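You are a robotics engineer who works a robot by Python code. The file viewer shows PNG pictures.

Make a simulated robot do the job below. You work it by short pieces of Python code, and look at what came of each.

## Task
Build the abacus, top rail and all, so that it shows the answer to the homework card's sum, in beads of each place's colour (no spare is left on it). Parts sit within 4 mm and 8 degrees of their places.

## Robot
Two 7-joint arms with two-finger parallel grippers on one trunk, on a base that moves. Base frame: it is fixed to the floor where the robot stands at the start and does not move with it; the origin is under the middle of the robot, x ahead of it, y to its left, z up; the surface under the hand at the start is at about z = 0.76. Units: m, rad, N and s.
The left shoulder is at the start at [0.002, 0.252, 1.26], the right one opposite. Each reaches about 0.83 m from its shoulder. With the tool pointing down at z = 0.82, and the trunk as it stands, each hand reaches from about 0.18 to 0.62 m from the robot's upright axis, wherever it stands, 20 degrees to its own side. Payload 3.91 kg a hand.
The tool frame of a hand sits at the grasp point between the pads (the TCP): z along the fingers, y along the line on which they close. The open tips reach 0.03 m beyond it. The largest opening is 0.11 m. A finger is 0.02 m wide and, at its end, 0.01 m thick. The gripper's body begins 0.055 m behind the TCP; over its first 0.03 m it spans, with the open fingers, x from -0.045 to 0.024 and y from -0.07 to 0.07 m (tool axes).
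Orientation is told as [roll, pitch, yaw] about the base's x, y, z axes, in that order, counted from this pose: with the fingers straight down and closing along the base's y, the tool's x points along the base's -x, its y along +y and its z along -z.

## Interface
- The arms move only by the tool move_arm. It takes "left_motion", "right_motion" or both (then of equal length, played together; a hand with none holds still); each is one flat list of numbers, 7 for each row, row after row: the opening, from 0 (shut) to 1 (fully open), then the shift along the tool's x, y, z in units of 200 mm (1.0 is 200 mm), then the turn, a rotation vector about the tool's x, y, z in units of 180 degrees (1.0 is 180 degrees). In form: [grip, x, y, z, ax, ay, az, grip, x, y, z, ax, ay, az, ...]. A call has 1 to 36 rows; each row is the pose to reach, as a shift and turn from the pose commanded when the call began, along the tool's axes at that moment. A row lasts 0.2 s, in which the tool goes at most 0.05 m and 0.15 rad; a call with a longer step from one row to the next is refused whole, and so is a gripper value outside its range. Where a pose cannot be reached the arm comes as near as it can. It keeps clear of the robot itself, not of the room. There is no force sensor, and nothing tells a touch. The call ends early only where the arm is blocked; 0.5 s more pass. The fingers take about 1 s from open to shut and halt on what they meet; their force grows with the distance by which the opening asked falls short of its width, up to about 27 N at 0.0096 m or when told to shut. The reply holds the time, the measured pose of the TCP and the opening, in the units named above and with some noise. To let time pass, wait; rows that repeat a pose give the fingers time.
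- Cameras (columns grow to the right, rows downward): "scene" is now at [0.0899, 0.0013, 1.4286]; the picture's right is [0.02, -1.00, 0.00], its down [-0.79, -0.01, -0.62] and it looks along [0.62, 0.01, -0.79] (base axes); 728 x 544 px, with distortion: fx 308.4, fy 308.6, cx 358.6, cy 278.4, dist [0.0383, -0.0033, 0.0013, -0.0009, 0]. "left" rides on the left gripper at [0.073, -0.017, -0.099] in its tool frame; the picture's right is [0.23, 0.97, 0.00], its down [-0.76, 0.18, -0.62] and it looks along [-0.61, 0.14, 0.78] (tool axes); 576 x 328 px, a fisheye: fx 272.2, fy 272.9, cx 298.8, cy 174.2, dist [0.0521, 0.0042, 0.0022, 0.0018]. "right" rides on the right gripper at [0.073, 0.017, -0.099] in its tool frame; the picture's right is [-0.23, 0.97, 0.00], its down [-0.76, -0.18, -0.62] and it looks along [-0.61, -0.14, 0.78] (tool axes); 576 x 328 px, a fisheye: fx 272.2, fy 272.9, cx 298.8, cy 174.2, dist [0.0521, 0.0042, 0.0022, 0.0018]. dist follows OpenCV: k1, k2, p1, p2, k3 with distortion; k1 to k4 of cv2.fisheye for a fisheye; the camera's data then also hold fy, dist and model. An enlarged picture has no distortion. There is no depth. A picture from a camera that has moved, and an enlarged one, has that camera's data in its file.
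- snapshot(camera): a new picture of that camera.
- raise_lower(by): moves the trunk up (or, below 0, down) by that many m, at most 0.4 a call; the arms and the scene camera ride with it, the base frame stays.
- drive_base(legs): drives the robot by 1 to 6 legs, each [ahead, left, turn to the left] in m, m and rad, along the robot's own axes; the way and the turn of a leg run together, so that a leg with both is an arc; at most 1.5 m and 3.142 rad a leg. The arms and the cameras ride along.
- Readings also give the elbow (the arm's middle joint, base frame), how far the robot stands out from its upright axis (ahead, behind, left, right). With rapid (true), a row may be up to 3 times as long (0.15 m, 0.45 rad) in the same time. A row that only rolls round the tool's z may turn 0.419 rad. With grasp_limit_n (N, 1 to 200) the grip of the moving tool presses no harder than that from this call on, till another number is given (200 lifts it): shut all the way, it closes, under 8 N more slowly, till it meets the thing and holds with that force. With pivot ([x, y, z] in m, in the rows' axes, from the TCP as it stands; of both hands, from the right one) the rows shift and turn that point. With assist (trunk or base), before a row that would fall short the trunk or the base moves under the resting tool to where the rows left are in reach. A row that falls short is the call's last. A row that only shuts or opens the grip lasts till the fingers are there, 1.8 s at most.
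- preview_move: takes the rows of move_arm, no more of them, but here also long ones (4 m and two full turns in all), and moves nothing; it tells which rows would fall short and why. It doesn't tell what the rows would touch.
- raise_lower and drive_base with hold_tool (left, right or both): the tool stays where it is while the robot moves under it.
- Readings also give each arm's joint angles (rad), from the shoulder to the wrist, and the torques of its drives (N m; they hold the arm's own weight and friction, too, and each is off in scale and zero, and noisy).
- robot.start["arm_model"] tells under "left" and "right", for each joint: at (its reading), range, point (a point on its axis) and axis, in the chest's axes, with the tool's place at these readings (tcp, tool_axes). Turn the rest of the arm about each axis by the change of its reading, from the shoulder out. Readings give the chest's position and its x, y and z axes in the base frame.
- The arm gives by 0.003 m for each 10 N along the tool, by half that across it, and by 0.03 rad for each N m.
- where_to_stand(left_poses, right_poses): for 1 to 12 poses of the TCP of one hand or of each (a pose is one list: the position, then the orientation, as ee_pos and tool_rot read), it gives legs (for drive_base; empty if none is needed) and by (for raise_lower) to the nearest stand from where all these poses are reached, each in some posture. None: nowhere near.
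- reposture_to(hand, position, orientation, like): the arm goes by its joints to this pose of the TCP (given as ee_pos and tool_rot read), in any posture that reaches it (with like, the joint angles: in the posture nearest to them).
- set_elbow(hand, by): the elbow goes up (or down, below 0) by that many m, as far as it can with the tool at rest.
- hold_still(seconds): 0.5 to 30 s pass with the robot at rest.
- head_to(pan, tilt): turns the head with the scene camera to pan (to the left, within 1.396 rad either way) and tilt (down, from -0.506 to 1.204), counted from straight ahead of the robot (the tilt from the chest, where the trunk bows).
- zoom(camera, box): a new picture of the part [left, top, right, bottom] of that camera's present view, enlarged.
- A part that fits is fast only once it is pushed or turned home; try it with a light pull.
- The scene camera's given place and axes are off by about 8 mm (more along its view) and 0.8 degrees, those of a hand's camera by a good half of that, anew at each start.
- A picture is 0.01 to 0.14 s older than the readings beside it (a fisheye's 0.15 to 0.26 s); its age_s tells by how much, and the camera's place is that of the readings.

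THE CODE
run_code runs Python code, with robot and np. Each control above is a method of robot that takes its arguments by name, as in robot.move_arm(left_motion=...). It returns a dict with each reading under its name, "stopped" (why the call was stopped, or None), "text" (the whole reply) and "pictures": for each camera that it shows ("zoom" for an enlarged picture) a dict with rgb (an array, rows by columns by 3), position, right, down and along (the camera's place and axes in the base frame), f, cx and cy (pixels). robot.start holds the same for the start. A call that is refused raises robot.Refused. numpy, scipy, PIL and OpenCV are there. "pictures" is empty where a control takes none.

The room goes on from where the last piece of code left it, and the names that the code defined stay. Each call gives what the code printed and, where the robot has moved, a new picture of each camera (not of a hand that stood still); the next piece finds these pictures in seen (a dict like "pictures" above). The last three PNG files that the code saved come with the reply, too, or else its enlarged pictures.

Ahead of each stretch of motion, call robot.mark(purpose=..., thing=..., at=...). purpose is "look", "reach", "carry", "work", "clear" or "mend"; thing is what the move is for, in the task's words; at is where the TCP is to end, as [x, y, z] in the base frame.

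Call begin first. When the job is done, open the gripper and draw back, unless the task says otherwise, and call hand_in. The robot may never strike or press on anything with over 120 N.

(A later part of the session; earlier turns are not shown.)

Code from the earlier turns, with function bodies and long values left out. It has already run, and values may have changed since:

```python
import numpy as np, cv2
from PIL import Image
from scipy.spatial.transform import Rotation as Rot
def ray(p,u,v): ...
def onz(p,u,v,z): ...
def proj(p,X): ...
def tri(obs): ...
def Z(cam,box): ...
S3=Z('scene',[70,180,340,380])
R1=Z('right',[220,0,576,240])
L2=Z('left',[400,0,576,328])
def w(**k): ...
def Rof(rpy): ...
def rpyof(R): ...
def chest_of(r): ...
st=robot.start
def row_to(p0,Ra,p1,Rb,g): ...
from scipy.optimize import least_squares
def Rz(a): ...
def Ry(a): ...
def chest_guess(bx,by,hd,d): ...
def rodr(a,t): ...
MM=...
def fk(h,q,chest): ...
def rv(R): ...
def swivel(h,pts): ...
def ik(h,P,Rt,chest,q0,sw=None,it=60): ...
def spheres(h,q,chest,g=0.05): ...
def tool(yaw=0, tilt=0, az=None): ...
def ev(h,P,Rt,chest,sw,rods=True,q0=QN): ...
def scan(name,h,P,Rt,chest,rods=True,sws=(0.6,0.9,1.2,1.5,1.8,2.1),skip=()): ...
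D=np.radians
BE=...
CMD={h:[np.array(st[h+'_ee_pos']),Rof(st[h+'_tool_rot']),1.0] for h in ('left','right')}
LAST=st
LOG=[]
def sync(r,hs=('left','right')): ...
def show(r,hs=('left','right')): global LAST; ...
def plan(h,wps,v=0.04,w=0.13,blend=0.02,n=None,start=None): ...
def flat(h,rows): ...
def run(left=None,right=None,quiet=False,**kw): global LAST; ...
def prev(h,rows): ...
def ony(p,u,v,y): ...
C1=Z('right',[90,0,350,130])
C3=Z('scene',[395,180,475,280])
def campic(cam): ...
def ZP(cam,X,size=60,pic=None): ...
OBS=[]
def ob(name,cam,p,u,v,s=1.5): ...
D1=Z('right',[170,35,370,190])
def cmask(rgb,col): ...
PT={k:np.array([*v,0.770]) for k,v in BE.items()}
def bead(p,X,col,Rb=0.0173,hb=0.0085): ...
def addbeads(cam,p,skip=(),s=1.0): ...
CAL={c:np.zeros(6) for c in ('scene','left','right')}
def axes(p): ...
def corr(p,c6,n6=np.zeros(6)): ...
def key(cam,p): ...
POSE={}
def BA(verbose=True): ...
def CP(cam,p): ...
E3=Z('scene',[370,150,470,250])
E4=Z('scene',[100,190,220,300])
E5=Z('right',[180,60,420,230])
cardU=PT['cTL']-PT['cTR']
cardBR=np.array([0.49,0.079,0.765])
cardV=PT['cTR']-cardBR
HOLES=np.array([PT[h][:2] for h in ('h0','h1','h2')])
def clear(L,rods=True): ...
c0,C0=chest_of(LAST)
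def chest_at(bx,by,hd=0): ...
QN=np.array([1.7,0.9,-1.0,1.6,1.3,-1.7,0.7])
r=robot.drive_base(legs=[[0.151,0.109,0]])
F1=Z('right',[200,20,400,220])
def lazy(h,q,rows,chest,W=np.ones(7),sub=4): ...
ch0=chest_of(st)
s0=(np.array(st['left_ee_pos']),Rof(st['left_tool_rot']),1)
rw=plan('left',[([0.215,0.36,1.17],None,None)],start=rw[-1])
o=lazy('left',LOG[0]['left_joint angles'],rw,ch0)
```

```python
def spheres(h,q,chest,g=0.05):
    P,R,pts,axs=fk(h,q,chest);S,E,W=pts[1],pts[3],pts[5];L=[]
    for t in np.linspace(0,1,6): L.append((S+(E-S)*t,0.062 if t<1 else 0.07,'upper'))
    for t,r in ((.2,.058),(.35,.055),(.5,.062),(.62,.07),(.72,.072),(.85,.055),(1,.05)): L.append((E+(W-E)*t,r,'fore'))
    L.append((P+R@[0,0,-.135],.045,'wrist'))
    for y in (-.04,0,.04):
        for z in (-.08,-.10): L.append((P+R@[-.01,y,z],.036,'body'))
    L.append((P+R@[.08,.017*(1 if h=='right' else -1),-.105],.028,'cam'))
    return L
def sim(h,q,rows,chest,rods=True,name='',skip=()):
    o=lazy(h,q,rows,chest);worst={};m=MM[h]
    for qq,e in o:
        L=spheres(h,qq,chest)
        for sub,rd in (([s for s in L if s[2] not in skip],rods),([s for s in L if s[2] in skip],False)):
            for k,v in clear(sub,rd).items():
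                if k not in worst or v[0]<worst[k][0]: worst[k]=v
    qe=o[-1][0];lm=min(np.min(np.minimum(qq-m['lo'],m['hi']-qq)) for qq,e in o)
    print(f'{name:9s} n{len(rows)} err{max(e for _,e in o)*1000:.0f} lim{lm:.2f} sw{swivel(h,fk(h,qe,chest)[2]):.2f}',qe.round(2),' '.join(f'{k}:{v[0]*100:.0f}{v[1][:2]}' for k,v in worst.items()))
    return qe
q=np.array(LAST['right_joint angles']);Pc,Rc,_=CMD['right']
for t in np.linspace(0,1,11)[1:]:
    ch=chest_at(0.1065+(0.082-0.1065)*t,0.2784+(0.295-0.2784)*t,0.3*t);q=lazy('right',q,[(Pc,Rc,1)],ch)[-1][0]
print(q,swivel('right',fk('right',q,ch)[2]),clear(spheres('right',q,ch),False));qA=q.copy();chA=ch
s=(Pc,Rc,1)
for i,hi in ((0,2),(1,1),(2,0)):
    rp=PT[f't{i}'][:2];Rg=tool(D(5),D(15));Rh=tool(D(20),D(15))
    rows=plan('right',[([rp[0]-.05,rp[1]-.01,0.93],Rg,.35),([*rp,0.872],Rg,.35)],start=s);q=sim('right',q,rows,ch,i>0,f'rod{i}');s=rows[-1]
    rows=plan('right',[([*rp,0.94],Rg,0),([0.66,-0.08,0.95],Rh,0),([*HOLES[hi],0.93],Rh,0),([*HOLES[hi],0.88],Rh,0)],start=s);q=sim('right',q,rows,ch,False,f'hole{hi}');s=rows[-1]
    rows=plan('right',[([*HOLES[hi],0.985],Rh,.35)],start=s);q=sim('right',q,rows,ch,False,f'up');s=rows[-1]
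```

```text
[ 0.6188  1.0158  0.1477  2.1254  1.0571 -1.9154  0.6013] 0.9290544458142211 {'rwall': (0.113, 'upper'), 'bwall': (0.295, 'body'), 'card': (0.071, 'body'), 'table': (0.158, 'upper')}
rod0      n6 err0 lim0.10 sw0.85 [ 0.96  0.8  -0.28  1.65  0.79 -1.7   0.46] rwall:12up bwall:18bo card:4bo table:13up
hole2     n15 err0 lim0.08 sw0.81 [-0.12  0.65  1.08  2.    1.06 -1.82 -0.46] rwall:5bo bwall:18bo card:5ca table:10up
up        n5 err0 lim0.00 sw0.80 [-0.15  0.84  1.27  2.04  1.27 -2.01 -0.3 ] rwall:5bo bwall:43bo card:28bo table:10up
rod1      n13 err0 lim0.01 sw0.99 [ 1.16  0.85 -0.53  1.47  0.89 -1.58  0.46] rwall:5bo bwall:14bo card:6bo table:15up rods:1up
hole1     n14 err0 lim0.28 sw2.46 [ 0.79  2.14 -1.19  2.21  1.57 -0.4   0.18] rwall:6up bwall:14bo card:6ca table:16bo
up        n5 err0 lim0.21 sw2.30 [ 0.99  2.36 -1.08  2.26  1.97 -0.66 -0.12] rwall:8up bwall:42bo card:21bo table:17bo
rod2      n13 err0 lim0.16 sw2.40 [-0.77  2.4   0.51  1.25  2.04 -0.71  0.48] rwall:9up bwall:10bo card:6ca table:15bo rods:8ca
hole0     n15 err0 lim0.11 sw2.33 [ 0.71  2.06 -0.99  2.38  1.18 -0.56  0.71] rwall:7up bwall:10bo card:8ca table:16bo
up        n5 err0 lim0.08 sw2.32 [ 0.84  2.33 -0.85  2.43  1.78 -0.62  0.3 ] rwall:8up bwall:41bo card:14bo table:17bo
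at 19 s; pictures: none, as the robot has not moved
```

```python
def trial(sw0,ch,Rh_yaw=20):
    q,e=ik('right',Pc,Rc,ch,QN,sw0);print('start',q.round(2),e);s=(Pc,Rc,1)
    for i,hi in ((0,2),(1,1),(2,0)):
        rp=PT[f't{i}'][:2];Rg=tool(D(5),D(15));Rh=tool(D(Rh_yaw),D(15))
        rows=plan('right',[([rp[0]-.05,rp[1]-.01,0.95],Rg,.35),([*rp,0.872],Rg,.35)],start=s);q=sim('right',q,rows,ch,i>0,f'rod{i}');s=rows[-1]
        rows=plan('right',[([*rp,0.94],Rg,0),([0.66,-0.08,0.95],Rh,0),([*HOLES[hi],0.93],Rh,0),([*HOLES[hi],0.88],Rh,0)],start=s);q=sim('right',q,rows,ch,False,f'hole{hi}');s=rows[-1]
        rows=plan('right',[([*HOLES[hi],0.985],Rh,.35)],start=s);q=sim('right',q,rows,ch,False,f'up');s=rows[-1]
    for n,hi,Rg,Rh in (('red1',0,tool(D(-90)),tool(D(-90))),('red2',0,tool(D(-25),D(12)),tool(D(-10),D(12))),('yel1',1,tool(D(-90)),tool(D(-90))),('yel2',1,tool(D(-22),D(42)),tool(D(20),D(42))),('yel3',1,tool(D(-100),D(38),D(80)),tool(D(-150),D(38),D(30))),('blue1',2,tool(D(-90)),tool(D(-90)))):
        b=PT[n]-Rg[:,2]*0.021
        rows=plan('right',[([*b[:2],0.985],Rg,.5),(b,Rg,.5)],start=s);q=sim('right',q,rows,ch,True,n,('body','cam','wrist'));s=rows[-1]
        t=np.r_[HOLES[hi],0.95]-Rh[:,2]*0.021
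        rows=plan('right',[([*b[:2],0.975],Rg,.5),(t,Rh,.5),(t-[0,0,.07],Rh,.5),(t+[0,0,.015],Rh,.5)],start=s,blend=0.01);q=sim('right',q,rows,ch,True,' place',('body','cam','wrist'));s=rows[-1]
trial(1.75,chA)
```

```text
start [ 2.97  1.47 -2.57  2.12  1.41 -1.25  0.83] 0.038562854790111754
rod0      n7 err0 lim0.00 sw2.14 [ 2.45  1.01 -2.51  1.66  1.56 -0.82  0.83] rwall:6up bwall:18bo card:4bo table:15bo
hole2     n15 err0 lim0.02 sw1.11 [ 2.75  2.38 -2.05  2.    1.22 -1.59 -0.35] rwall:5bo bwall:18bo card:5ca table:16bo
up        n5 err0 lim0.17 sw1.00 [ 2.74  2.25 -1.79  2.03  1.38 -1.83 -0.26] rwall:5bo bwall:43bo card:28bo table:16up
rod1      n14 err0 lim0.13 sw2.11 [ 2.33  0.95 -2.38  1.47  1.65 -0.85  0.7 ] rwall:5up bwall:14bo card:6ca table:15bo rods:8ca
hole1     n14 err0 lim0.15 sw1.24 [ 2.65  2.31 -2.15  2.21  1.2  -1.5  -0.06] rwall:5up bwall:14bo card:6ca table:16bo
up        n5 err0 lim0.25 sw1.10 [ 2.68  2.21 -1.86  2.26  1.43 -1.76  0.02] rwall:7up bwall:42bo card:21bo table:17bo
rod2      n13 err0 lim0.24 sw2.08 [ 2.2   0.87 -2.24  1.25  1.73 -0.9   0.56] rwall:5up bwall:10bo card:6ca table:15bo rods:9ca
hole0     n15 err0 lim0.11 sw1.41 [ 2.56  2.13 -2.26  2.38  1.15 -1.38  0.3 ] rwall:5up bwall:10bo card:8ca table:16bo
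up        n5 err0 lim0.08 sw1.23 [ 2.63  2.07 -1.94  2.43  1.44 -1.67  0.34] rwall:6up bwall:41bo card:14bo table:17bo
red1      n22 err0 lim0.09 sw2.05 [ 2.16  1.2  -2.31  1.67  1.57 -0.97  2.32] rwall:5up bwall:22bo card:5ca table:7bo rods:6fo
 place    n14 err0 lim0.18 sw1.32 [ 2.65  1.88 -2.01  2.32  1.56 -1.83  2.34] rwall:5up bwall:22bo card:5ca table:9bo rods:7fo
red2      n16 err0 lim0.18 sw2.17 [ 2.04  1.22 -2.26  1.11  1.77 -0.81  0.61] rwall:5up bwall:17bo card:15ca table:7bo rods:8fo
 place    n17 err0 lim0.05 sw1.28 [ 2.62  1.99 -1.95  2.46  1.38 -1.75  0.95] rwall:5up bwall:17bo card:14bo table:9bo rods:9fo
yel1      n18 err0 lim0.06 sw1.99 [ 2.39  1.55 -2.49  1.56  1.58 -1.03  1.88] rwall:5up bwall:27bo card:17bo table:7bo rods:3fo
 place    n13 err0 lim0.09 sw1.22 [ 2.64  2.03 -1.9   2.17  1.48 -1.92  2.04] rwall:5up bwall:27bo card:18ca table:9bo rods:4fo
yel2      n18 err0 lim0.10 sw2.30 [ 1.83  0.95 -2.22  0.82  1.25 -0.37  1.14] rwall:5up bwall:8bo card:17ca table:2ca rods:8fo
 place    n20 err0 lim0.01 sw1.33 [ 2.34  2.51 -1.75  2.34  1.55 -1.05 -0.24] rwall:5up bwall:8bo card:18fo table:4ca rods:9fo
yel3      n26 err0 lim0.07 sw1.90 [ 1.74  0.91 -1.84  1.2   2.33 -0.7   1.86] rwall:4up bwall:11bo card:4bo table:5bo rods:7fo
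 place    n20 err0 lim0.12 sw1.41 [ 2.24  2.43 -1.7   2.26  1.72 -1.08  2.7 ] rwall:4up bwall:11bo card:3bo table:7bo rods:8fo
blue1     n17 err0 lim0.15 sw2.04 [ 1.77  1.42 -1.89  1.13  1.79 -1.06  1.53] rwall:2fo bwall:23bo card:27ca table:7bo rods:5fo
 place    n14 err0 lim0.32 sw1.47 [ 2.11  2.06 -1.56  1.97  1.57 -1.69  1.78] rwall:2fo bwall:23bo card:26ca table:9bo rods:6fo
at 19 s; pictures: none, as the robot has not moved
```

```python
chN=chest_of(LAST);qN=np.array(LAST['right_joint angles'])
for sw in (1.6,1.75,1.9):
    q=qN.copy()
    for s_ in np.linspace(0.8,sw,12): q,e=ik('right',Pc,Rc,chN,q,s_)
    print(sw,q.round(2),fk('right',q,chN)[2][3],clear(spheres('right',q,chN),False))
    for t in np.linspace(0,1,11)[1:]:
        ch=chest_at(0.1065+(0.082-0.1065)*t,0.2784+(0.295-0.2784)*t,0.3*t);q=lazy('right',q,[(Pc,Rc,1)],ch)[-1][0]
    print('  turned',q.round(2),swivel('right',fk('right',q,ch)[2]))
    rp=PT['t0'][:2];Rg=tool(D(5),D(15))
    rows=plan('right',[([rp[0]-.05,rp[1]-.01,0.93],Rg,.35),([*rp,0.872],Rg,.35)],start=(Pc,Rc,1));q=sim('right',q,rows,ch,False,'  rod0')
```

```text
1.6 [ 2.03  1.04 -1.62  1.97  1.37 -1.36  0.87] [ 0.3592 -0.2472  1.1555] {'rwall': (0.048, 'upper'), 'bwall': (0.294, 'body'), 'card': (0.071, 'body'), 'table': (0.242, 'body')}
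  turned [ 2.03  1.55 -1.63  2.13  1.36 -1.36  0.81] 1.5886796314451566
  rod0    n6 err0 lim0.41 sw1.71 [ 1.89  1.17 -1.71  1.66  1.31 -1.14  0.78] rwall:6up bwall:18bo card:4bo table:15bo
1.75 [ 2.26  1.02 -1.91  1.97  1.44 -1.23  0.89] [ 0.3604 -0.2434  1.1927] {'rwall': (0.051, 'upper'), 'bwall': (0.295, 'body'), 'card': (0.071, 'body'), 'table': (0.242, 'body')}
  turned [ 2.33  1.55 -1.93  2.13  1.37 -1.35  0.81] 1.5956202329125748
  rod0    n6 err0 lim0.41 sw1.85 [ 2.12  1.14 -2.01  1.66  1.39 -1.04  0.8 ] rwall:6up bwall:18bo card:4bo table:15bo
1.9 [ 2.45  0.96 -2.16  1.97  1.51 -1.11  0.91] [ 0.3623 -0.2342  1.2289] {'rwall': (0.06, 'upper'), 'bwall': (0.295, 'body'), 'card': (0.071, 'body'), 'table': (0.242, 'body')}
  turned [ 2.62  1.55 -2.23  2.13  1.37 -1.34  0.81] 1.6040497269838414
  rod0    n6 err0 lim0.29 sw1.99 [ 2.31  1.08 -2.28  1.66  1.47 -0.93  0.82] rwall:6up bwall:18bo card:4bo table:15bo
at 19 s; pictures: none, as the robot has not moved
```

```python
robot.mark(purpose='reach',thing='first rod (elbow up and body turned, to clear wall and rods)',at=[0.726,0.034,0.872])
r=robot.set_elbow(hand='right',by=0.23);show(r,('right',))
if not r['stopped'] and r['right_elbow'][2]>1.15:
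    r=robot.drive_base(legs=[[-0.0245,0.0166,0.3]],hold_tool='right');sync(r,('left',));show(r)
    print(clear(spheres('right',r['right_joint angles'],chest_of(r)),False))
```

```text
t 21.4 stopped None base [0.1065, 0.2784, -0.001] chest [0.1468, 0.2767, 1.1615]
right [ 0.6156 -0.0141  0.9607] rpy [  0.  -15.1   5. ] err mm [0.1 0.2 0.1] deg [0. 0. 0.] w 0.1099
   q [2.288, 1.011, -1.943, 1.974, 1.445, -1.218, 0.895] elbow [0.3596, -0.2417, 1.1984] sw 1.77 tq [15.09, -1.72, 9.49, -0.81, -0.1, 0.09, 0.09]
t 24.4 stopped None base [0.0793, 0.2914, 0.298] chest [0.119, 0.301, 1.1652]
left [0.1974 0.7027 1.0046] rpy [-16.4   4.8 -55.7] err mm [0. 0. 0.] deg [0. 0. 0.] w 0.0655
   q [1.588, 1.607, -1.025, 2.506, 1.927, -1.81, -0.312] elbow [-0.0181, 0.8709, 1.1647] sw 1.53 tq [4.32, 6.7, 5.22, -0.4, 0.27, -0.48, 0.0]
right [ 0.6173 -0.016   0.9606] rpy [  0.1 -15.2   5. ] err mm [ 1.8 -1.7  0. ] deg [ 0.12 -0.1   0.03] w 0.1099
   q [2.311, 1.529, -1.916, 2.119, 1.367, -1.342, 0.822] elbow [0.3489, -0.2381, 1.158] sw 1.60 tq [9.05, -4.22, 9.17, -0.41, -0.13, 0.2, 0.14]
{'rwall': (0.057, 'upper'), 'bwall': (0.295, 'body'), 'card': (0.073, 'body'), 'table': (0.245, 'body')}
at 24 s; pictures: scene, left
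```

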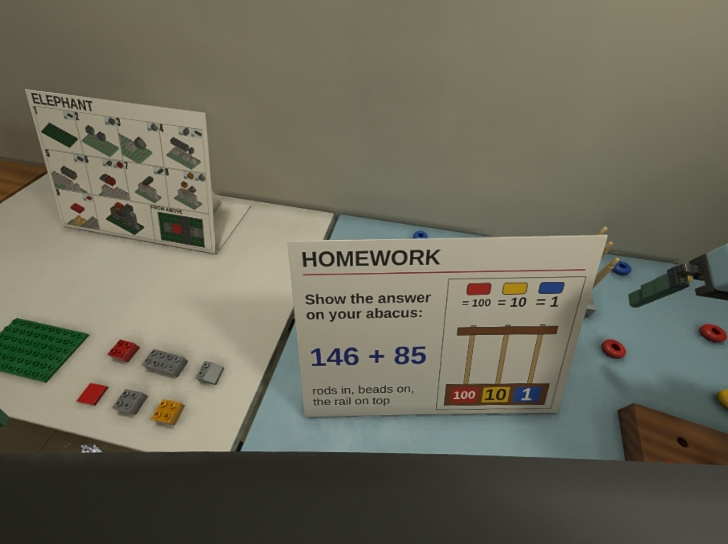

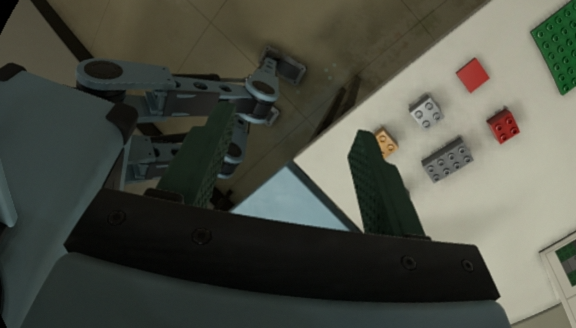

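```python
CH=chest_of(LAST);p,_=campic('scene');d=CH[1].T@(np.array([0.55,-0.12,0.86])-p['position']);pan=np.arctan2(d[1],d[0]);tl=np.arctan2(-d[2],np.hypot(d[0],d[1]));print(pan,tl,p['position'])
robot.mark(purpose='look',thing='abacus base and rods',at=CMD['right'][0].tolist())
r=robot.head_to(pan=float(pan),tilt=float(tl));sync(r,('right',));show(r,('right',))
G1=Z('right',[310,70,400,225]);G2=Z('right',[80,10,330,200]);print(addbeads('right',G2))
```

```text
-1.0252655906205734 0.5159759454572573 [0.2585 0.345  1.3149]
t 26.1 stopped None base [0.0792, 0.2914, 0.298] chest [0.1186, 0.3012, 1.1652]
right [ 0.6171 -0.0156  0.9608] rpy [  0.1 -15.2   5. ] err mm [0. 0. 0.] deg [0. 0. 0.] w 0.1099
   q [2.311, 1.529, -1.916, 2.117, 1.367, -1.342, 0.822] elbow [0.3489, -0.2381, 1.158] sw 1.60 tq [9.03, -3.83, 9.08, -0.17, -0.2, 0.19, 0.15]
[('red1', 1.01), ('red2', 0.98), ('yel1', 1.06), ('blue1', 1.01), ('blue2', 0.96)]
at 26 s; pictures: scene, 096_zoom.png, 097_zoom.png
```

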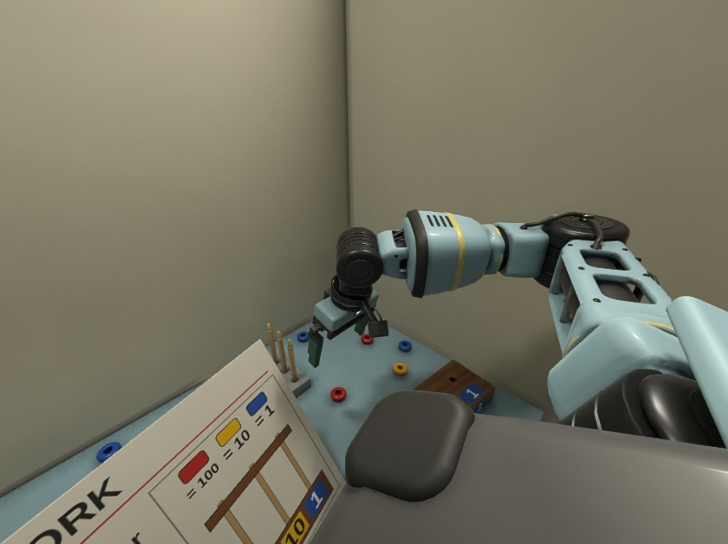

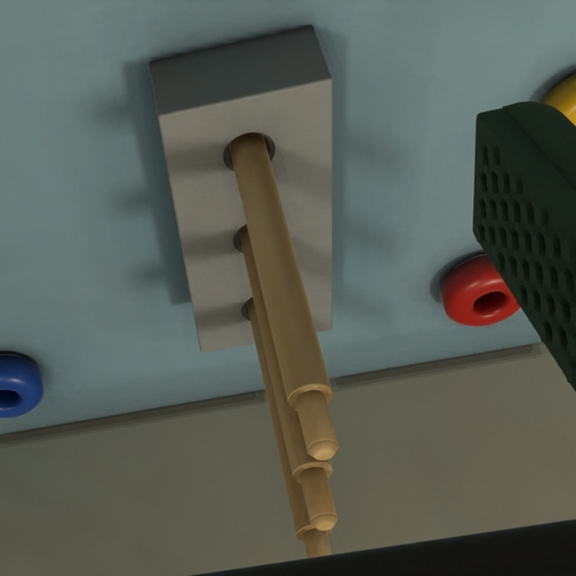

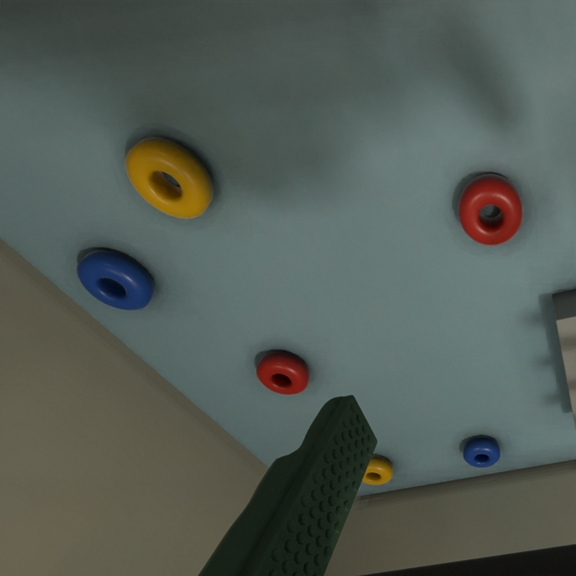

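```python
def rel(p,P,R): return R.T@(p['position']-P),R.T@axes(p)
for p,P,rp in ((R1,[0.5385,-0.2606,0.9905],[.001,.001,.001]),(C1,[0.5385,-0.0602,0.9891],[.001,.001,.001]),(G1,LAST['right_ee_pos'],LAST['right_tool_rot']),(G1,[0.6173,-0.016,0.9606],LAST['right_tool_rot']),(F1,[0.6155,-0.0143,0.9606],D([0,-15.1,5])),(E5,[0.5101,-0.0903,0.9616],D([0,-15.2,5])),(D1,[0.5094,-0.0894,1.061],D([0,-15.2,5]))):
    a,b=rel(p,np.array(P),Rof(rp));print(a,b.T.ravel())
H1=Z('right',[180,125,230,185]);H2=Z('right',[390,85,440,145]);H3=Z('right',[335,160,385,215])
```

```text
[ 0.0732  0.0183 -0.0979] [-0.2277  0.9737  0.002  -0.7607 -0.1766 -0.6245 -0.6078 -0.1438  0.7809]
[ 0.0732  0.0169 -0.0994] [-0.2285  0.9736  0.0011 -0.7622 -0.1781 -0.6224 -0.6057 -0.1431  0.7827]
[ 0.075   0.0164 -0.0992] [-0.2264  0.974  -0.0006 -0.7602 -0.1771 -0.6251 -0.6089 -0.1411  0.7806]
[ 0.0751  0.0168 -0.0994] [-0.2264  0.974  -0.0006 -0.7602 -0.1771 -0.6251 -0.6089 -0.1411  0.7806]
[ 0.0718  0.017  -0.0993] [-0.2266  0.974  -0.0008 -0.762  -0.1778 -0.6228 -0.6067 -0.1405  0.7824]
[ 0.0727  0.0182 -0.1003] [-0.2271  0.9738 -0.0005 -0.7618 -0.1779 -0.6228 -0.6066 -0.141   0.7823]
[ 0.0727  0.0159 -0.0986] [-0.2256  0.9743  0.0014 -0.762  -0.1756 -0.6233 -0.6071 -0.1417  0.7819]
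at 26 s; pictures: 099_zoom.png, 100_zoom.png, 101_zoom.png
```

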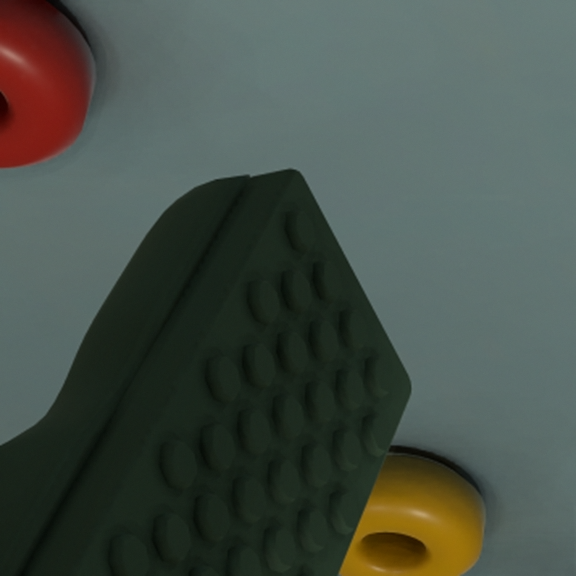

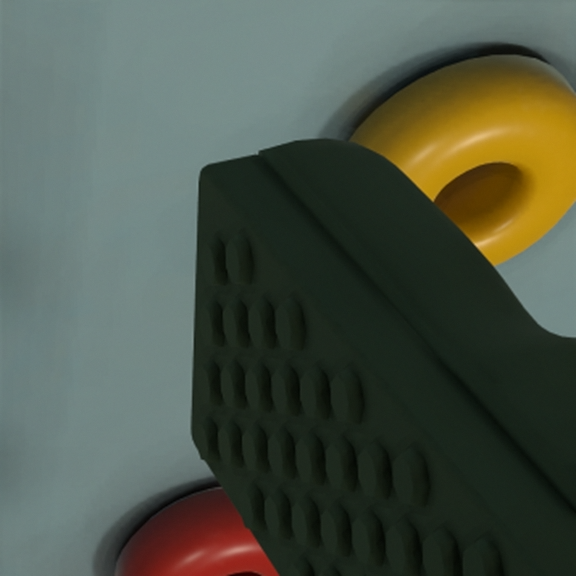

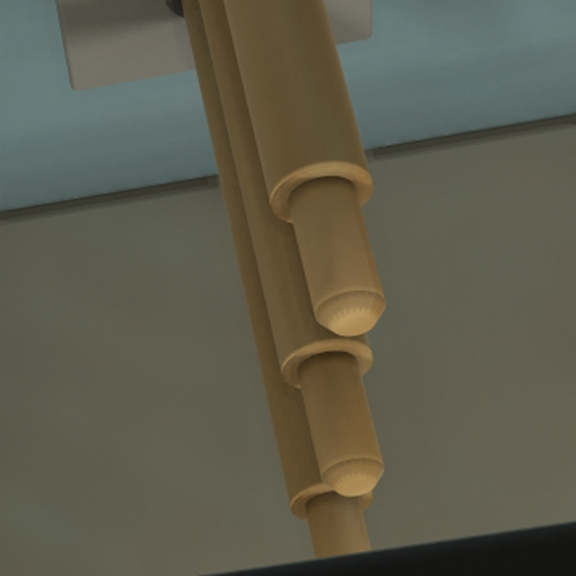

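```python
def nomcam(sgn):
    al=np.array([-0.6070,-0.1416*sgn,0.7820]);al/=np.linalg.norm(al);rt=np.array([-0.2270*sgn,0.9739,0.]);rt-=al*(rt@al);rt/=np.linalg.norm(rt)
    return np.array([0.0731,0.0170*sgn,-0.0991]),np.array([rt,np.cross(al,rt),al]).T
NC={'right':nomcam(1),'left':nomcam(-1)}
def withpose(p,h,P,R):
    q=dict(p);o,A=NC[h];q['position']=P+R@o;q['right'],q['down'],q['along']=(R@A).T;return q
def toolpic(p,h): return corr(withpose(p,h,np.zeros(3),np.eye(3)),CAL[h])
for p,uvs,y in ((H1,((297,167),(413,389)),-0.05495),(H2,((200,166),(190,440)),0.05495)):
    for uv in uvs: print(onz(toolpic(p,'right'),*uv,0.03),ony(toolpic(p,'right'),*uv,y), onz(withpose(p,'right',np.zeros(3),np.eye(3)),*uv,0.03))
ob('t0','right',H3,350,312,2.5);ob('t1','right',H3,352.5,475,2.5)
pc=CP('right',H3)
print(onz(pc,350,312,0.9086),onz(pc,352.5,475,0.9086))
o,d=ray(pc,321,193);t=((0.7279-o[0])/d[0]);X=o+d*t;dep=(X-o)@pc['along'];print('shoulder',X,'dia',103/pc['f']*dep,'tenon',71/pc['f']*dep*0.94)
pc=CP('right',G1);print('holder hole',onz(pc,249,153,0.797),onz(pc,249,153,0.80),tri([(pc,249,153),(CP('scene',E3),436,460)]))
```

```text
[ 0.009  -0.0524  0.03  ] [ 0.0067 -0.0549  0.0346] [ 0.0095 -0.0527  0.03  ]
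[-0.0107 -0.0525  0.03  ] [-0.0136 -0.0549  0.0345] [-0.0103 -0.0528  0.03  ]
[0.009  0.0598 0.03  ] [0.0163 0.0549 0.0152] [0.0092 0.0602 0.03  ]
[-0.0106  0.0597  0.03  ] [-0.0011  0.0549  0.0154] [-0.0106  0.0601  0.03  ]
[0.7292 0.0352 0.9086] [0.7689 0.0385 0.9086]
shoulder [0.7279 0.035  0.893 ] dia 0.011973767574219113 tenon 0.00775853638741149
holder hole [0.7252 0.0346 0.797 ] [0.7226 0.0341 0.8   ] (array([0.7279, 0.0351, 0.7931]), [0.0005, 0.0005])
at 26 s; pictures: none, as the robot has not moved
```

```python
FOB=[]  # (hand, pic, u, v, sx, sy, width)
for p,uvs,sy in ((H1,((297,167),(413,389)),-1),(H2,((200,166),(190,440)),1)):
    for uv,sx in zip(uvs,(1,-1)): FOB.append(('right',withpose({k:x for k,x in p.items() if k!='rgb'},'right',np.zeros(3),np.eye(3)),*uv,sx,sy,0.11))
FG=np.array([0.0098,0.0005,0.03])
EXTRA=[]
def BA(verbose=True,only=None):
    global FG
    names=sorted({o[0] for o in OBS});keys=sorted({key(o[1],o[2]) for o in OBS});cams=list(CAL)
    x0=np.r_[np.concatenate([CAL[c] for c in cams]),np.concatenate([PT[n] for n in names]),np.concatenate([POSE.get(k,np.zeros(6)) for k in keys]),FG]
    a=18;b=a+3*len(names)
    kj=np.array([keys.index(key(o[1],o[2])) for o in OBS]);ni=np.array([names.index(o[0]) for o in OBS]);kc=np.array([cams.index(k[0]) for k in keys])
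    KA=np.zeros((len(keys),3,3));KP=np.zeros((len(keys),3))
    for o,j in zip(OBS,kj): KA[j]=axes(o[2]);KP[j]=o[2]['position']
    F=np.array([[o[2]['f'],o[2]['cx']-o[3],o[2]['cy']-o[4],o[5]] for o in OBS])
    bi=[i for i,n in enumerate(names) if n in BE];hi=[names.index(n) for n in ('h0','h1','h2')]
    def res(x):
        c6=x[:18].reshape(3,6);X=x[a:b].reshape(-1,3);n6=x[b:-3].reshape(-1,6);e=c6[kc]+n6
        O=KP+np.einsum('kij,kj->ki',KA,e[:,:3]);A2=KA@Rot.from_rotvec(e[:,3:]).as_matrix()
        c=np.einsum('kji,kj->ki',A2[kj],X[ni]-O[kj])
        r=[np.c_[(F[:,0]*c[:,0]/c[:,2]+F[:,1])/F[:,3],(F[:,0]*c[:,1]/c[:,2]+F[:,2])/F[:,3]].ravel()]
        for i,cn in enumerate(cams):
            f=1 if cn=='scene' else 0.6
            r+=[c6[i,:3]/(0.006*f),c6[i,3:]/(0.009*f)]
        r+=[(n6[:,:3]/0.0009).ravel(),(n6[:,3:]/0.0015).ravel(),(X[bi,2]-X[bi,2].mean())/0.0002,(X[hi,2]-X[hi,2].mean())/0.0001]
        g=x[-3:];r+=[(g-[0.0098,0.0005,0.03])/[0.0004,0.0004,0.0007]]
        for h,p,u,v,sx,sy,w in FOB: r+=[(proj(corr(p,c6[cams.index(h)]),[sx*g[0],sy*(w/2+g[1]),g[2]])-[u,v])/3.0]
        for fn in EXTRA: r+=[np.atleast_1d(fn(dict(zip(names,X)),dict(zip(cams,c6))))]
        return np.concatenate(r)
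    sol=least_squares(res,x0,x_scale=1e-3,loss='soft_l1',f_scale=2.0);x=sol.x
    sd=np.sqrt(np.diag(np.linalg.pinv(sol.jac.T@sol.jac)))
    for i,c in enumerate(cams): CAL[c]=x[6*i:6*i+6]
    for i,n in enumerate(names): PT[n]=x[a+3*i:a+3*i+3]
    for j,k in enumerate(keys): POSE[k]=x[b+6*j:b+6*j+6]
    FG=x[-3:];rr=sol.fun[:2*len(OBS)].reshape(-1,2)
    if verbose:
        print('rms %.2f'%np.sqrt((rr**2).mean()),'worst',[(OBS[i][0],OBS[i][1],rr[i].round(1)) for i in np.argsort(-np.abs(rr).max(1))[:3]],'FG',FG)
        for i,c in enumerate(cams): print(c,(CAL[c]*1000).round(1),'sd',(sd[6*i:6*i+6]*1000).round(1))
        for i,n in enumerate(names):
            if only is None or n in only: print(n,PT[n],(sd[a+3*i:a+3*i+3]*1000).round(1))
        print('pose noise rms',(np.sqrt((np.array([POSE[k] for k in keys])**2).mean(0))*1000).round(2))
BA()
print('this pose noise',POSE[key('right',H3)]*1000)
for h,p,u,v,sx,sy,w in FOB: print(onz(corr(p,CAL[h]),u,v,FG[2]))
pc=corr(withpose(H3,'right',*CMD['right'][:2]),CAL['right']);print('via CMD',onz(pc,350,312,PT['t0'][2]),onz(pc,352.5,475,PT['t1'][2]))
```

```text
rms 0.22 worst [('blue1', 'right', array([-0.8,  0.1])), ('h0', 'left', array([0.2, 0.6])), ('red1', 'right', array([0.6, 0.6]))] FG [0.0098 0.0007 0.0298]
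scene [ 0.7  6.3 -6.   2.  -4.2  5.9] sd [2.1 2.1 2.1 2.8 2.6 2.2]
left [ 1.   2.7 -0.5 -2.6  0.4  1.1] sd [1.8 1.7 1.6 2.9 2.8 2.4]
right [-2.7 -0.4  2.  -2.6 -5.  -2.8] sd [0.4 0.6 1.  2.7 2.4 1.5]
blue1 [ 0.65   -0.2626  0.7683] [1.2 1.  1.6]
blue2 [ 0.8687 -0.0777  0.7683] [1.9 0.9 1.6]
cTL [0.4976 0.5215 1.0272] [2.4 3.6 2.5]
cTR [0.6343 0.1245 1.0257] [3.4 1.1 2.5]
h0 [ 0.4922 -0.0715  0.7996] [0.8 0.6 1.4]
h1 [ 0.4887 -0.1513  0.7996] [0.9 0.7 1.4]
h2 [ 0.4852 -0.2309  0.7996] [0.9 0.9 1.4]
red1 [ 0.6462 -0.0279  0.7683] [1.1 0.6 1.5]
red2 [ 0.7398 -0.206   0.7683] [1.5 0.9 1.6]
red3 [0.8454 0.139  0.7683] [1.9 1.2 1.6]
t0 [0.7298 0.0316 0.9072] [1.4 0.7 1.4]
t1 [0.7692 0.0347 0.9075] [1.5 0.8 1.4]
t2 [0.8088 0.038  0.9075] [1.7 0.9 1.5]
yel1 [ 0.6029 -0.1897  0.7683] [1.  0.8 1.5]
yel2 [ 0.8767 -0.1885  0.7683] [2.  1.1 1.6]
yel3 [0.7555 0.1569 0.7683] [1.8 1.6 1.6]
pose noise rms [0.42 0.35 0.17 0.41 0.29 0.34]
this pose noise [ 0.159  -0.2083 -0.229   0.0268 -0.436  -0.8674]
[ 0.0098 -0.0556  0.0298]
[-0.0098 -0.0557  0.0298]
[0.0097 0.0557 0.0298]
[-0.0097  0.0556  0.0298]
via CMD [0.7319 0.032  0.9072] [0.771  0.0352 0.9075]
at 26 s; pictures: none, as the robot has not moved
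```

```python
def HP(p,h='right'):
    """picture with the pose averaged from its own data, the reading and the command (uncalibrated mount)"""
    a=withpose(p,h,*CMD[h][:2]);b=withpose(p,h,np.array(LAST[h+'_ee_pos']),Rof(LAST[h+'_tool_rot']))
    q=dict(p);q['position']=(p['position']+1.2*a['position']+b['position'])/3.2
    M=axes(p)+axes(b)+0.4*axes(a);U,_,Vt=np.linalg.svd(M);q['right'],q['down'],q['along']=(U@Vt).T;return q
def qnow(h='right'): return np.array(LAST[h+'_joint angles'])
Rg=tool(D(5),D(15));G0=np.array([0.731,0.0318,0.868])
rows=plan('right',[([0.70,0.027,0.925],Rg,0.36),(G0,Rg,0.36)],v=0.035)
sim('right',qnow(),rows,chest_of(LAST),False,'rod0');prev('right',rows)
robot.mark(purpose='reach',thing='first rod',at=G0.tolist())
r=run(right=rows)
I1=Z('right',[220,40,400,220])
```

```text
rod0      n7 err0 lim0.42 sw1.85 [ 2.08  1.11 -1.99  1.62  1.39 -1.02  0.79] rwall:6up bwall:18bo card:4bo table:15bo
every row is in reach
t 27.8 stopped None base [0.0792, 0.2914, 0.298] chest [0.1182, 0.3014, 1.162]
right [0.7284 0.0309 0.8683] rpy [  0.2 -15.    5.2] err mm [-2.6 -0.9  0.3] deg [0.16 0.06 0.2 ] w 0.0395
   q [2.1, 1.121, -1.991, 1.635, 1.391, -1.037, 0.796] elbow [0.4577, -0.1583, 1.1542] sw 1.84 tq [15.03, -0.56, 9.27, -0.57, -0.27, 0.26, 0.21]
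at 28 s; pictures: scene, right, 104_zoom.png
```

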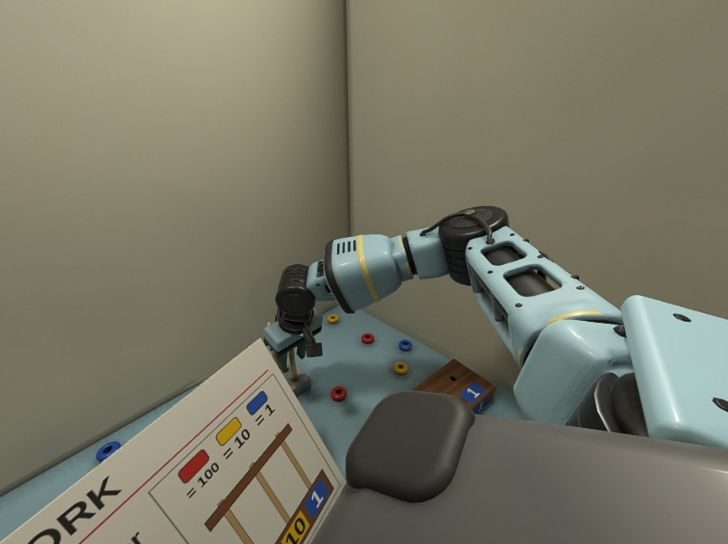

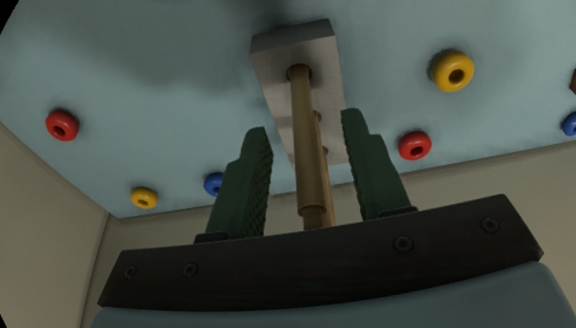

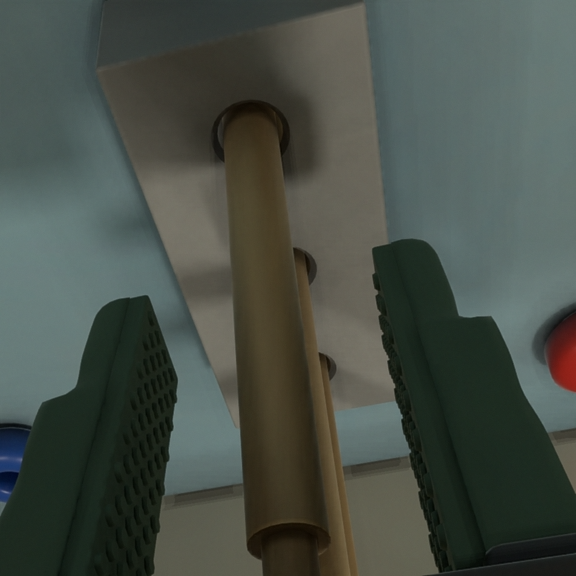

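```python
I2=HP(Z('right',[370,30,490,170]));I3=HP(Z('right',[35,95,175,220]));print(addbeads('right',I2),addbeads('right',I3))
for uv,sx,sy in (((148.5,294.5),1,-1),((178,376),-1,-1),((372,248),1,1)): FOB.append(('right',withpose({k:x for k,x in I1.items() if k!='rgb'},'right',np.zeros(3),np.eye(3)),*uv,sx,sy,0.0395))
BA(only=('t0','t1','t2','h0','h1','h2','yel3'))
tp=toolpic(I1,'right');print('plane y0: shoulder',ony(tp,288,545,0),'hole',ony(tp,251,135,0))
pc=corr(HP(I1),CAL['right']);print('shoulder',onz(pc,288,545,0.892),'hole',onz(pc,251,136,0.792))
I4=Z('scene',[255,305,335,400])
print(CMD['right'][0],LAST['right_ee_pos'],I1['position']-withpose(I1,'right',*CMD['right'][:2])['position'])
```

```text
[('red3', 1.03), ('yel3', 1.11)] [('red2', 0.99), ('yel2', 1.02)]
rms 0.22 worst [('blue1', 'right', array([-0.7,  0.1])), ('red1', 'scene', array([-0.4,  0.6])), ('h1', 'left', array([-0.5, -0.6]))] FG [0.0097 0.0006 0.0298]
scene [ 0.3  6.6 -6.6  2.1 -4.2  5.6] sd [2.  2.1 2.  2.7 2.5 2.1]
left [ 1.2  2.5 -0.5 -2.7  0.8  0.8] sd [1.8 1.6 1.5 2.9 2.7 2.2]
right [-2.7 -0.4  2.1 -2.7 -5.1 -3. ] sd [0.3 0.6 0.9 2.3 2.  1.4]
h0 [ 0.4924 -0.0714  0.7989] [0.7 0.6 1.3]
h1 [ 0.4889 -0.1514  0.7989] [0.8 0.6 1.3]
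h2 [ 0.4854 -0.2312  0.7989] [0.8 0.8 1.3]
t0 [0.7304 0.0319 0.9068] [1.2 0.6 1.2]
t1 [0.7698 0.0351 0.907 ] [1.3 0.7 1.2]
t2 [0.8095 0.0383 0.9071] [1.4 0.8 1.3]
yel3 [0.756  0.1575 0.7674] [1.2 1.  1.3]
pose noise rms [0.47 0.35 0.22 0.4  0.34 0.33]
plane y0: shoulder [-0.0102  0.     -0.0182] hole [0.0156 0.     0.0862]
shoulder [0.7274 0.0325 0.892 ] hole [0.7296 0.0328 0.792 ]
[0.731  0.0318 0.868 ] [0.7284, 0.0309, 0.8683] [-0.0021  0.0003 -0.0008]
at 28 s; pictures: 106_zoom.png, 107_zoom.png, 108_zoom.png
```

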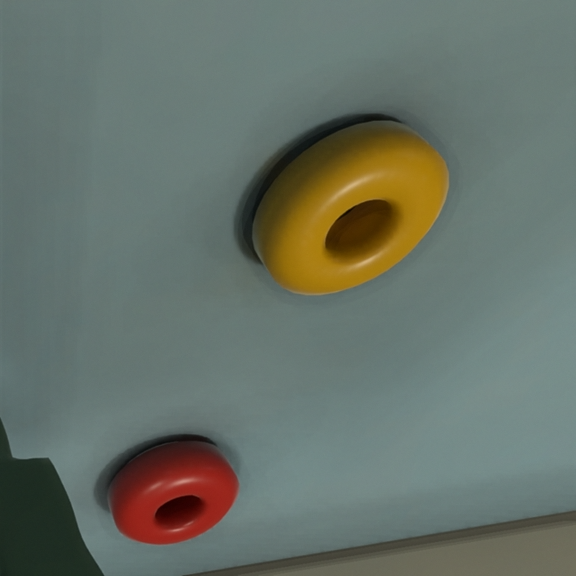

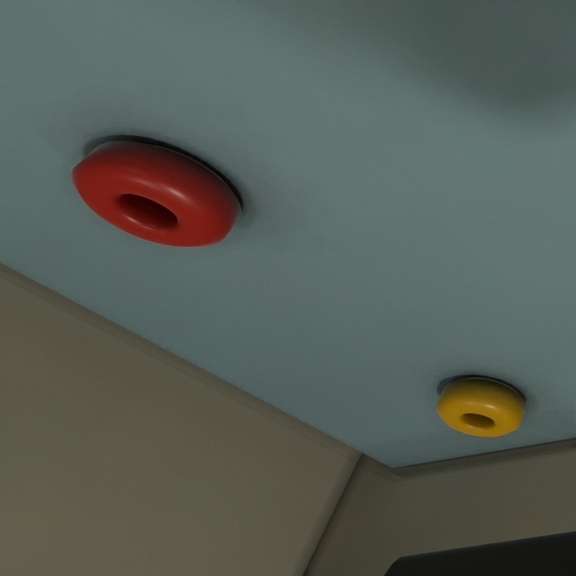

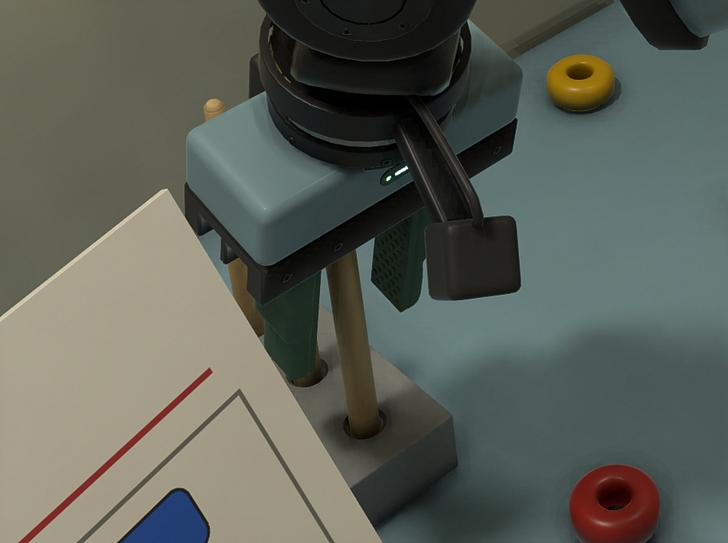

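```python
CMD['right'][0]=CMD['right'][0]+[-0.0021,-0.0002,-0.0001]
robot.mark(purpose='reach',thing='first rod',at=CMD['right'][0].tolist())
r=run(right=[(CMD['right'][0],CMD['right'][1],0.0)])
J0=Z('right',[220,40,400,220])
if 0.007<r['right_grip_width']<0.014:
    P=CMD['right'][0];Rh=tool(D(12),D(15));T=np.r_[PT['h2'][:2],0.916]
    rows=plan('right',[(P+[0,0,0.062],None,0),([0.65,-0.07,0.945],None,0),(T+[0.01,0.005,0.02],Rh,0),(T,Rh,0)],v=0.032,blend=0.011)
    sim('right',qnow(),rows,chest_of(LAST),False,'hole2');prev('right',rows);print([x[0].round(3) for x in rows[:4]])
    robot.mark(purpose='carry',thing='first rod to the 1s hole of the abacus base',at=[*T[:2],0.88])
    r=run(right=rows)
    J1=Z('right',[220,0,400,220]);J2=ZP('right',PT['h2'],60)
```

```text
t 28.6 stopped None base [0.0792, 0.2914, 0.298] chest [0.1183, 0.3013, 1.1619]
right [0.7284 0.0307 0.8681] rpy [  0.1 -15.    5. ] err mm [-0.5 -0.9  0.2] deg [0.05 0.05 0.06] w 0.0113
   q [2.1, 1.121, -1.991, 1.635, 1.391, -1.035, 0.798] elbow [0.4577, -0.1583, 1.1542] sw 1.84 tq [15.96, -1.32, 9.21, -0.55, -0.18, 0.18, 0.17]
hole2     n15 err0 lim0.34 sw1.47 [ 2.28  2.22 -1.85  2.04  1.42 -1.33 -0.08] rwall:4up bwall:18bo card:5ca table:16bo
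every row is in reach
[array([0.729, 0.032, 0.879]), array([0.729, 0.032, 0.91 ]), array([0.721, 0.022, 0.931]), array([ 0.702, -0.003,  0.935])]
t 32.0 stopped None base [0.0792, 0.2914, 0.298] chest [0.1182, 0.3014, 1.1625]
right [ 0.4847 -0.2295  0.9167] rpy [ -0.2 -15.   11.9] err mm [-0.7  1.7  0.7] deg [-0.17  0.01 -0.13] w 0.0112
   q [2.257, 2.224, -1.834, 2.047, 1.422, -1.321, -0.072] elbow [0.128, -0.2535, 1.1038] sw 1.49 tq [-2.79, -4.17, 9.26, 0.92, -0.06, 0.27, 0.2]
at 32 s; pictures: scene, right, 110_zoom.png, 113_zoom.png, 115_zoom.png
```

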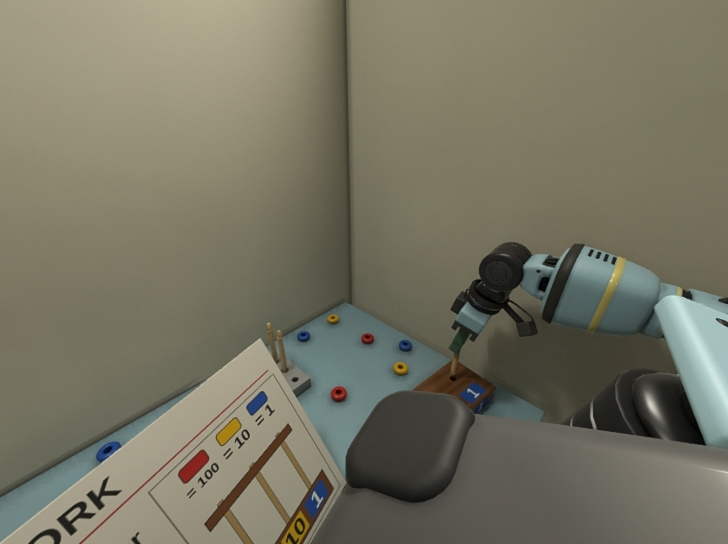

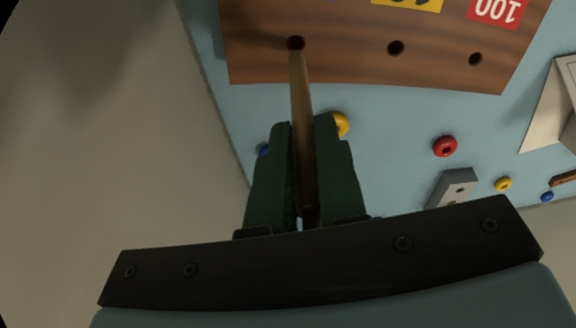

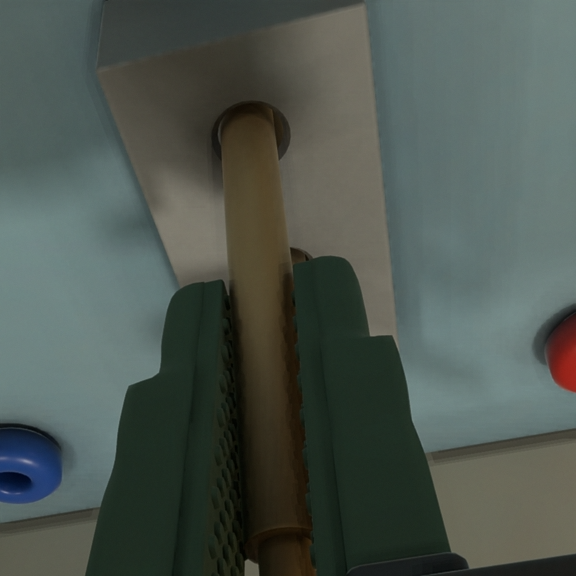

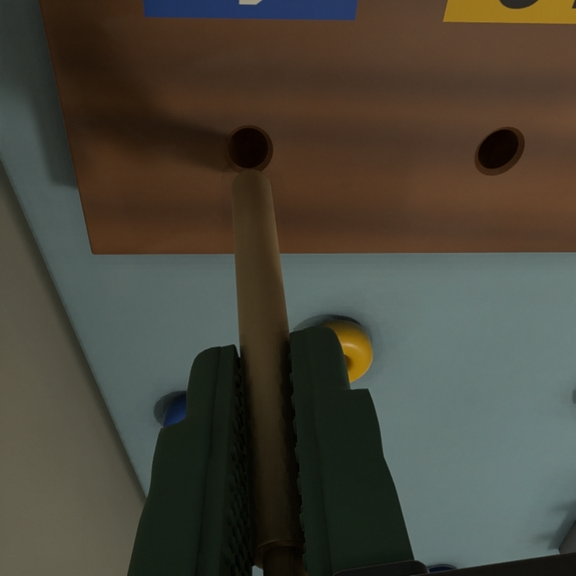

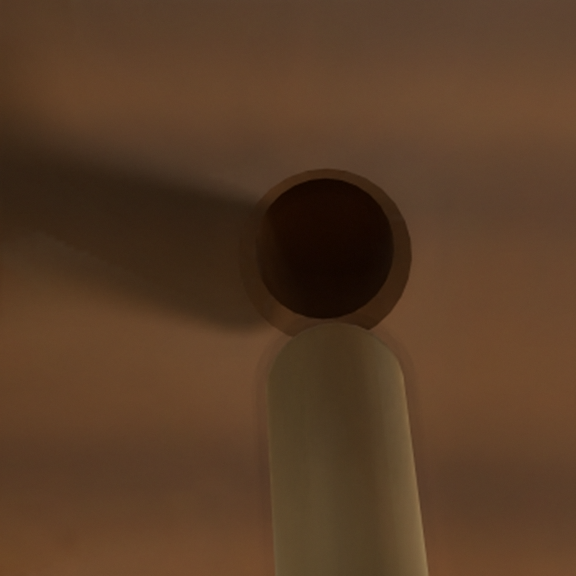

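```python
J3=ZP('scene',PT['h2']+[0,0,0.035],64)
J4=HP(ZP('right',PT['h1'],50));J5=HP(ZP('right',PT['h0'],50))
print(J2['f'],J3['f'])
```

```text
2145.1 3531.4
at 32 s; pictures: 118_zoom.png, 120_zoom.png, 122_zoom.png
```

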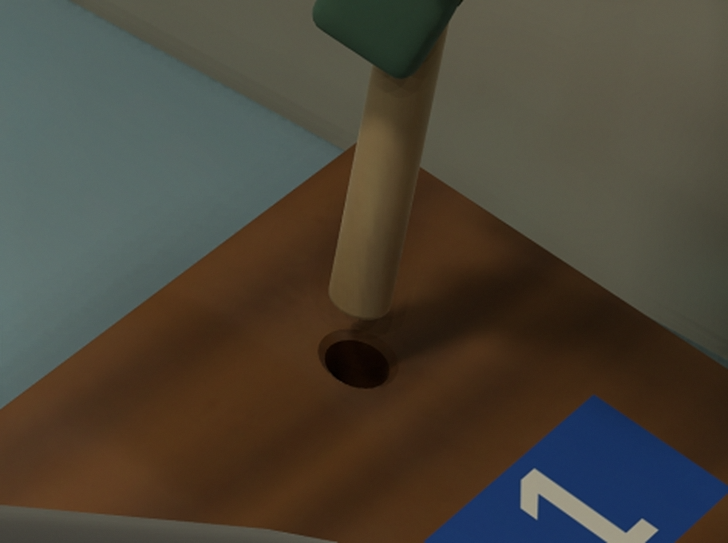

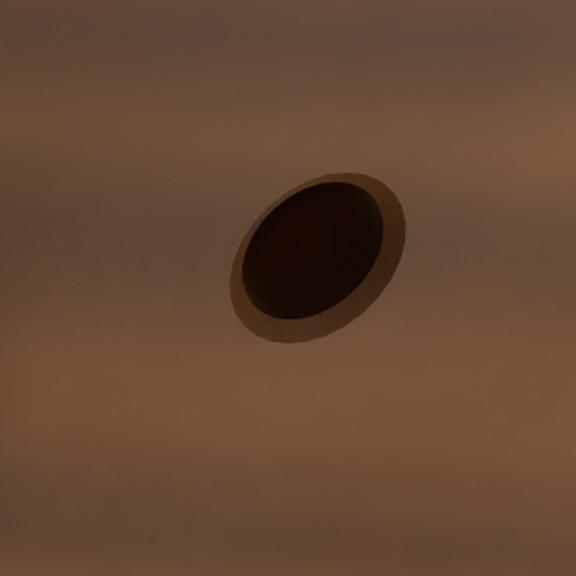

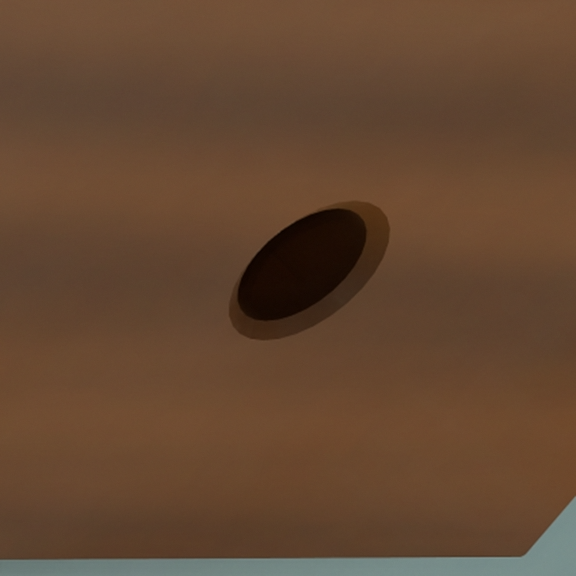

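```python
J2h=HP(J2);J1h=HP(J1)
ob('h2','right',J2h,325.5,256,2);ob('h1','right',J4,318,258,2);ob('h0','right',J5,309,270,2);ob('h2','scene',J3,358,359.5,2)
J6=ZP('scene',PT['yel1']+[0.08,0.05,0],130);print(addbeads('scene',J6))
J7=HP(Z('right',[400,110,576,220]));print(addbeads('right',J7))
BA(only=('t1','t2','h0','h1','h2'))
pr=CP('right',J2h);ps=CP('scene',J3)
Hh=tri([(pr,325.5,256),(ps,358,359.5)]);Bt=tri([(pr,336.5,385),(ps,360.5,297)]);print(Hh,Bt,(Bt[0]-Hh[0])*1000)
def planeN(p,a,b):
    n=np.cross(ray(p,*a)[1],ray(p,*b)[1]);return n/np.linalg.norm(n)
n1=planeN(CP('right',J1h),(251.5,190),(277,530));n2=planeN(ps,(360.5,295),(401.5,85));ax=np.cross(n1,n2);ax/=ax[2];print('lean',np.degrees(ax[:2]))
print('bottom rel TCP',Bt[0]-CMD['right'][0], 'width',135/pr['f']*((Bt[0]-pr['position'])@pr['along']))
def overlay(p,curves,fn,gain=1.5):
    im=np.clip(p['rgb'].astype(float)*gain,0,255).astype(np.uint8).copy()
    for pts,col in curves:
        uv=np.array([proj(p,X) for X in pts]);cv2.polylines(im,[np.round(uv*8).astype(np.int32)],False,col,1,cv2.LINE_AA,3)
    Image.fromarray(im).save(fn)
def circ(c,r,ax=(0,0,1)):
    ax=np.array(ax,float);ax/=np.linalg.norm(ax);a=np.cross(ax,[0,1,0.01]);a/=np.linalg.norm(a);b=np.cross(ax,a)
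    return [c+r*(a*np.cos(t)+b*np.sin(t)) for t in np.linspace(0,2*np.pi,49)]
for p,fn in ((pr,'o1.png'),(ps,'o2.png')): overlay(p,[(circ(Hh[0],.0078),(0,255,0)),(circ(Bt[0],.006),(0,255,255)),(circ(Bt[0]+ax*.015,.006),(0,255,255))],fn)
```

```text
[('red1', 1.0), ('red2', 1.0), ('yel1', 1.05), ('blue1', 1.04)]
[('red1', 0.99), ('yel3', 1.0)]
rms 0.25 worst [('h2', 'scene', array([-1.1, -0.2])), ('blue1', 'right', array([-0.6,  0.1])), ('red1', 'scene', array([-0.3,  0.6]))] FG [0.0097 0.0007 0.0299]
scene [-0.2  8.2 -6.2  3.6 -4.   5.4] sd [1.8 1.8 1.7 2.4 2.2 1.8]
left [ 1.4  2.  -0.6 -3.1  0.8  0.8] sd [1.8 1.6 1.4 2.8 2.7 2.2]
right [-2.8 -0.5  2.  -3.5 -4.8 -2.5] sd [0.3 0.5 0.9 2.2 1.8 1.3]
h0 [ 0.4923 -0.0712  0.7985] [0.7 0.5 1.1]
h1 [ 0.4887 -0.1512  0.7985] [0.7 0.5 1.1]
h2 [ 0.485  -0.2312  0.7985] [0.7 0.6 1.1]
t1 [0.7699 0.0352 0.9068] [1.3 0.7 1.2]
t2 [0.8096 0.0385 0.9069] [1.4 0.7 1.2]
pose noise rms [0.47 0.49 0.2  0.45 0.31 0.37]
(array([ 0.4847, -0.2312,  0.7987]), [0.0001, 0.0001]) (array([ 0.4871, -0.2309,  0.815 ]), [0.0007, 0.0007]) [ 2.3676  0.2129 16.2799]
lean [ 0.2862 -0.3562]
bottom rel TCP [ 0.0017  0.0003 -0.101 ] width 0.011585314129249541
at 32 s; pictures: o1.png, o2.png
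```

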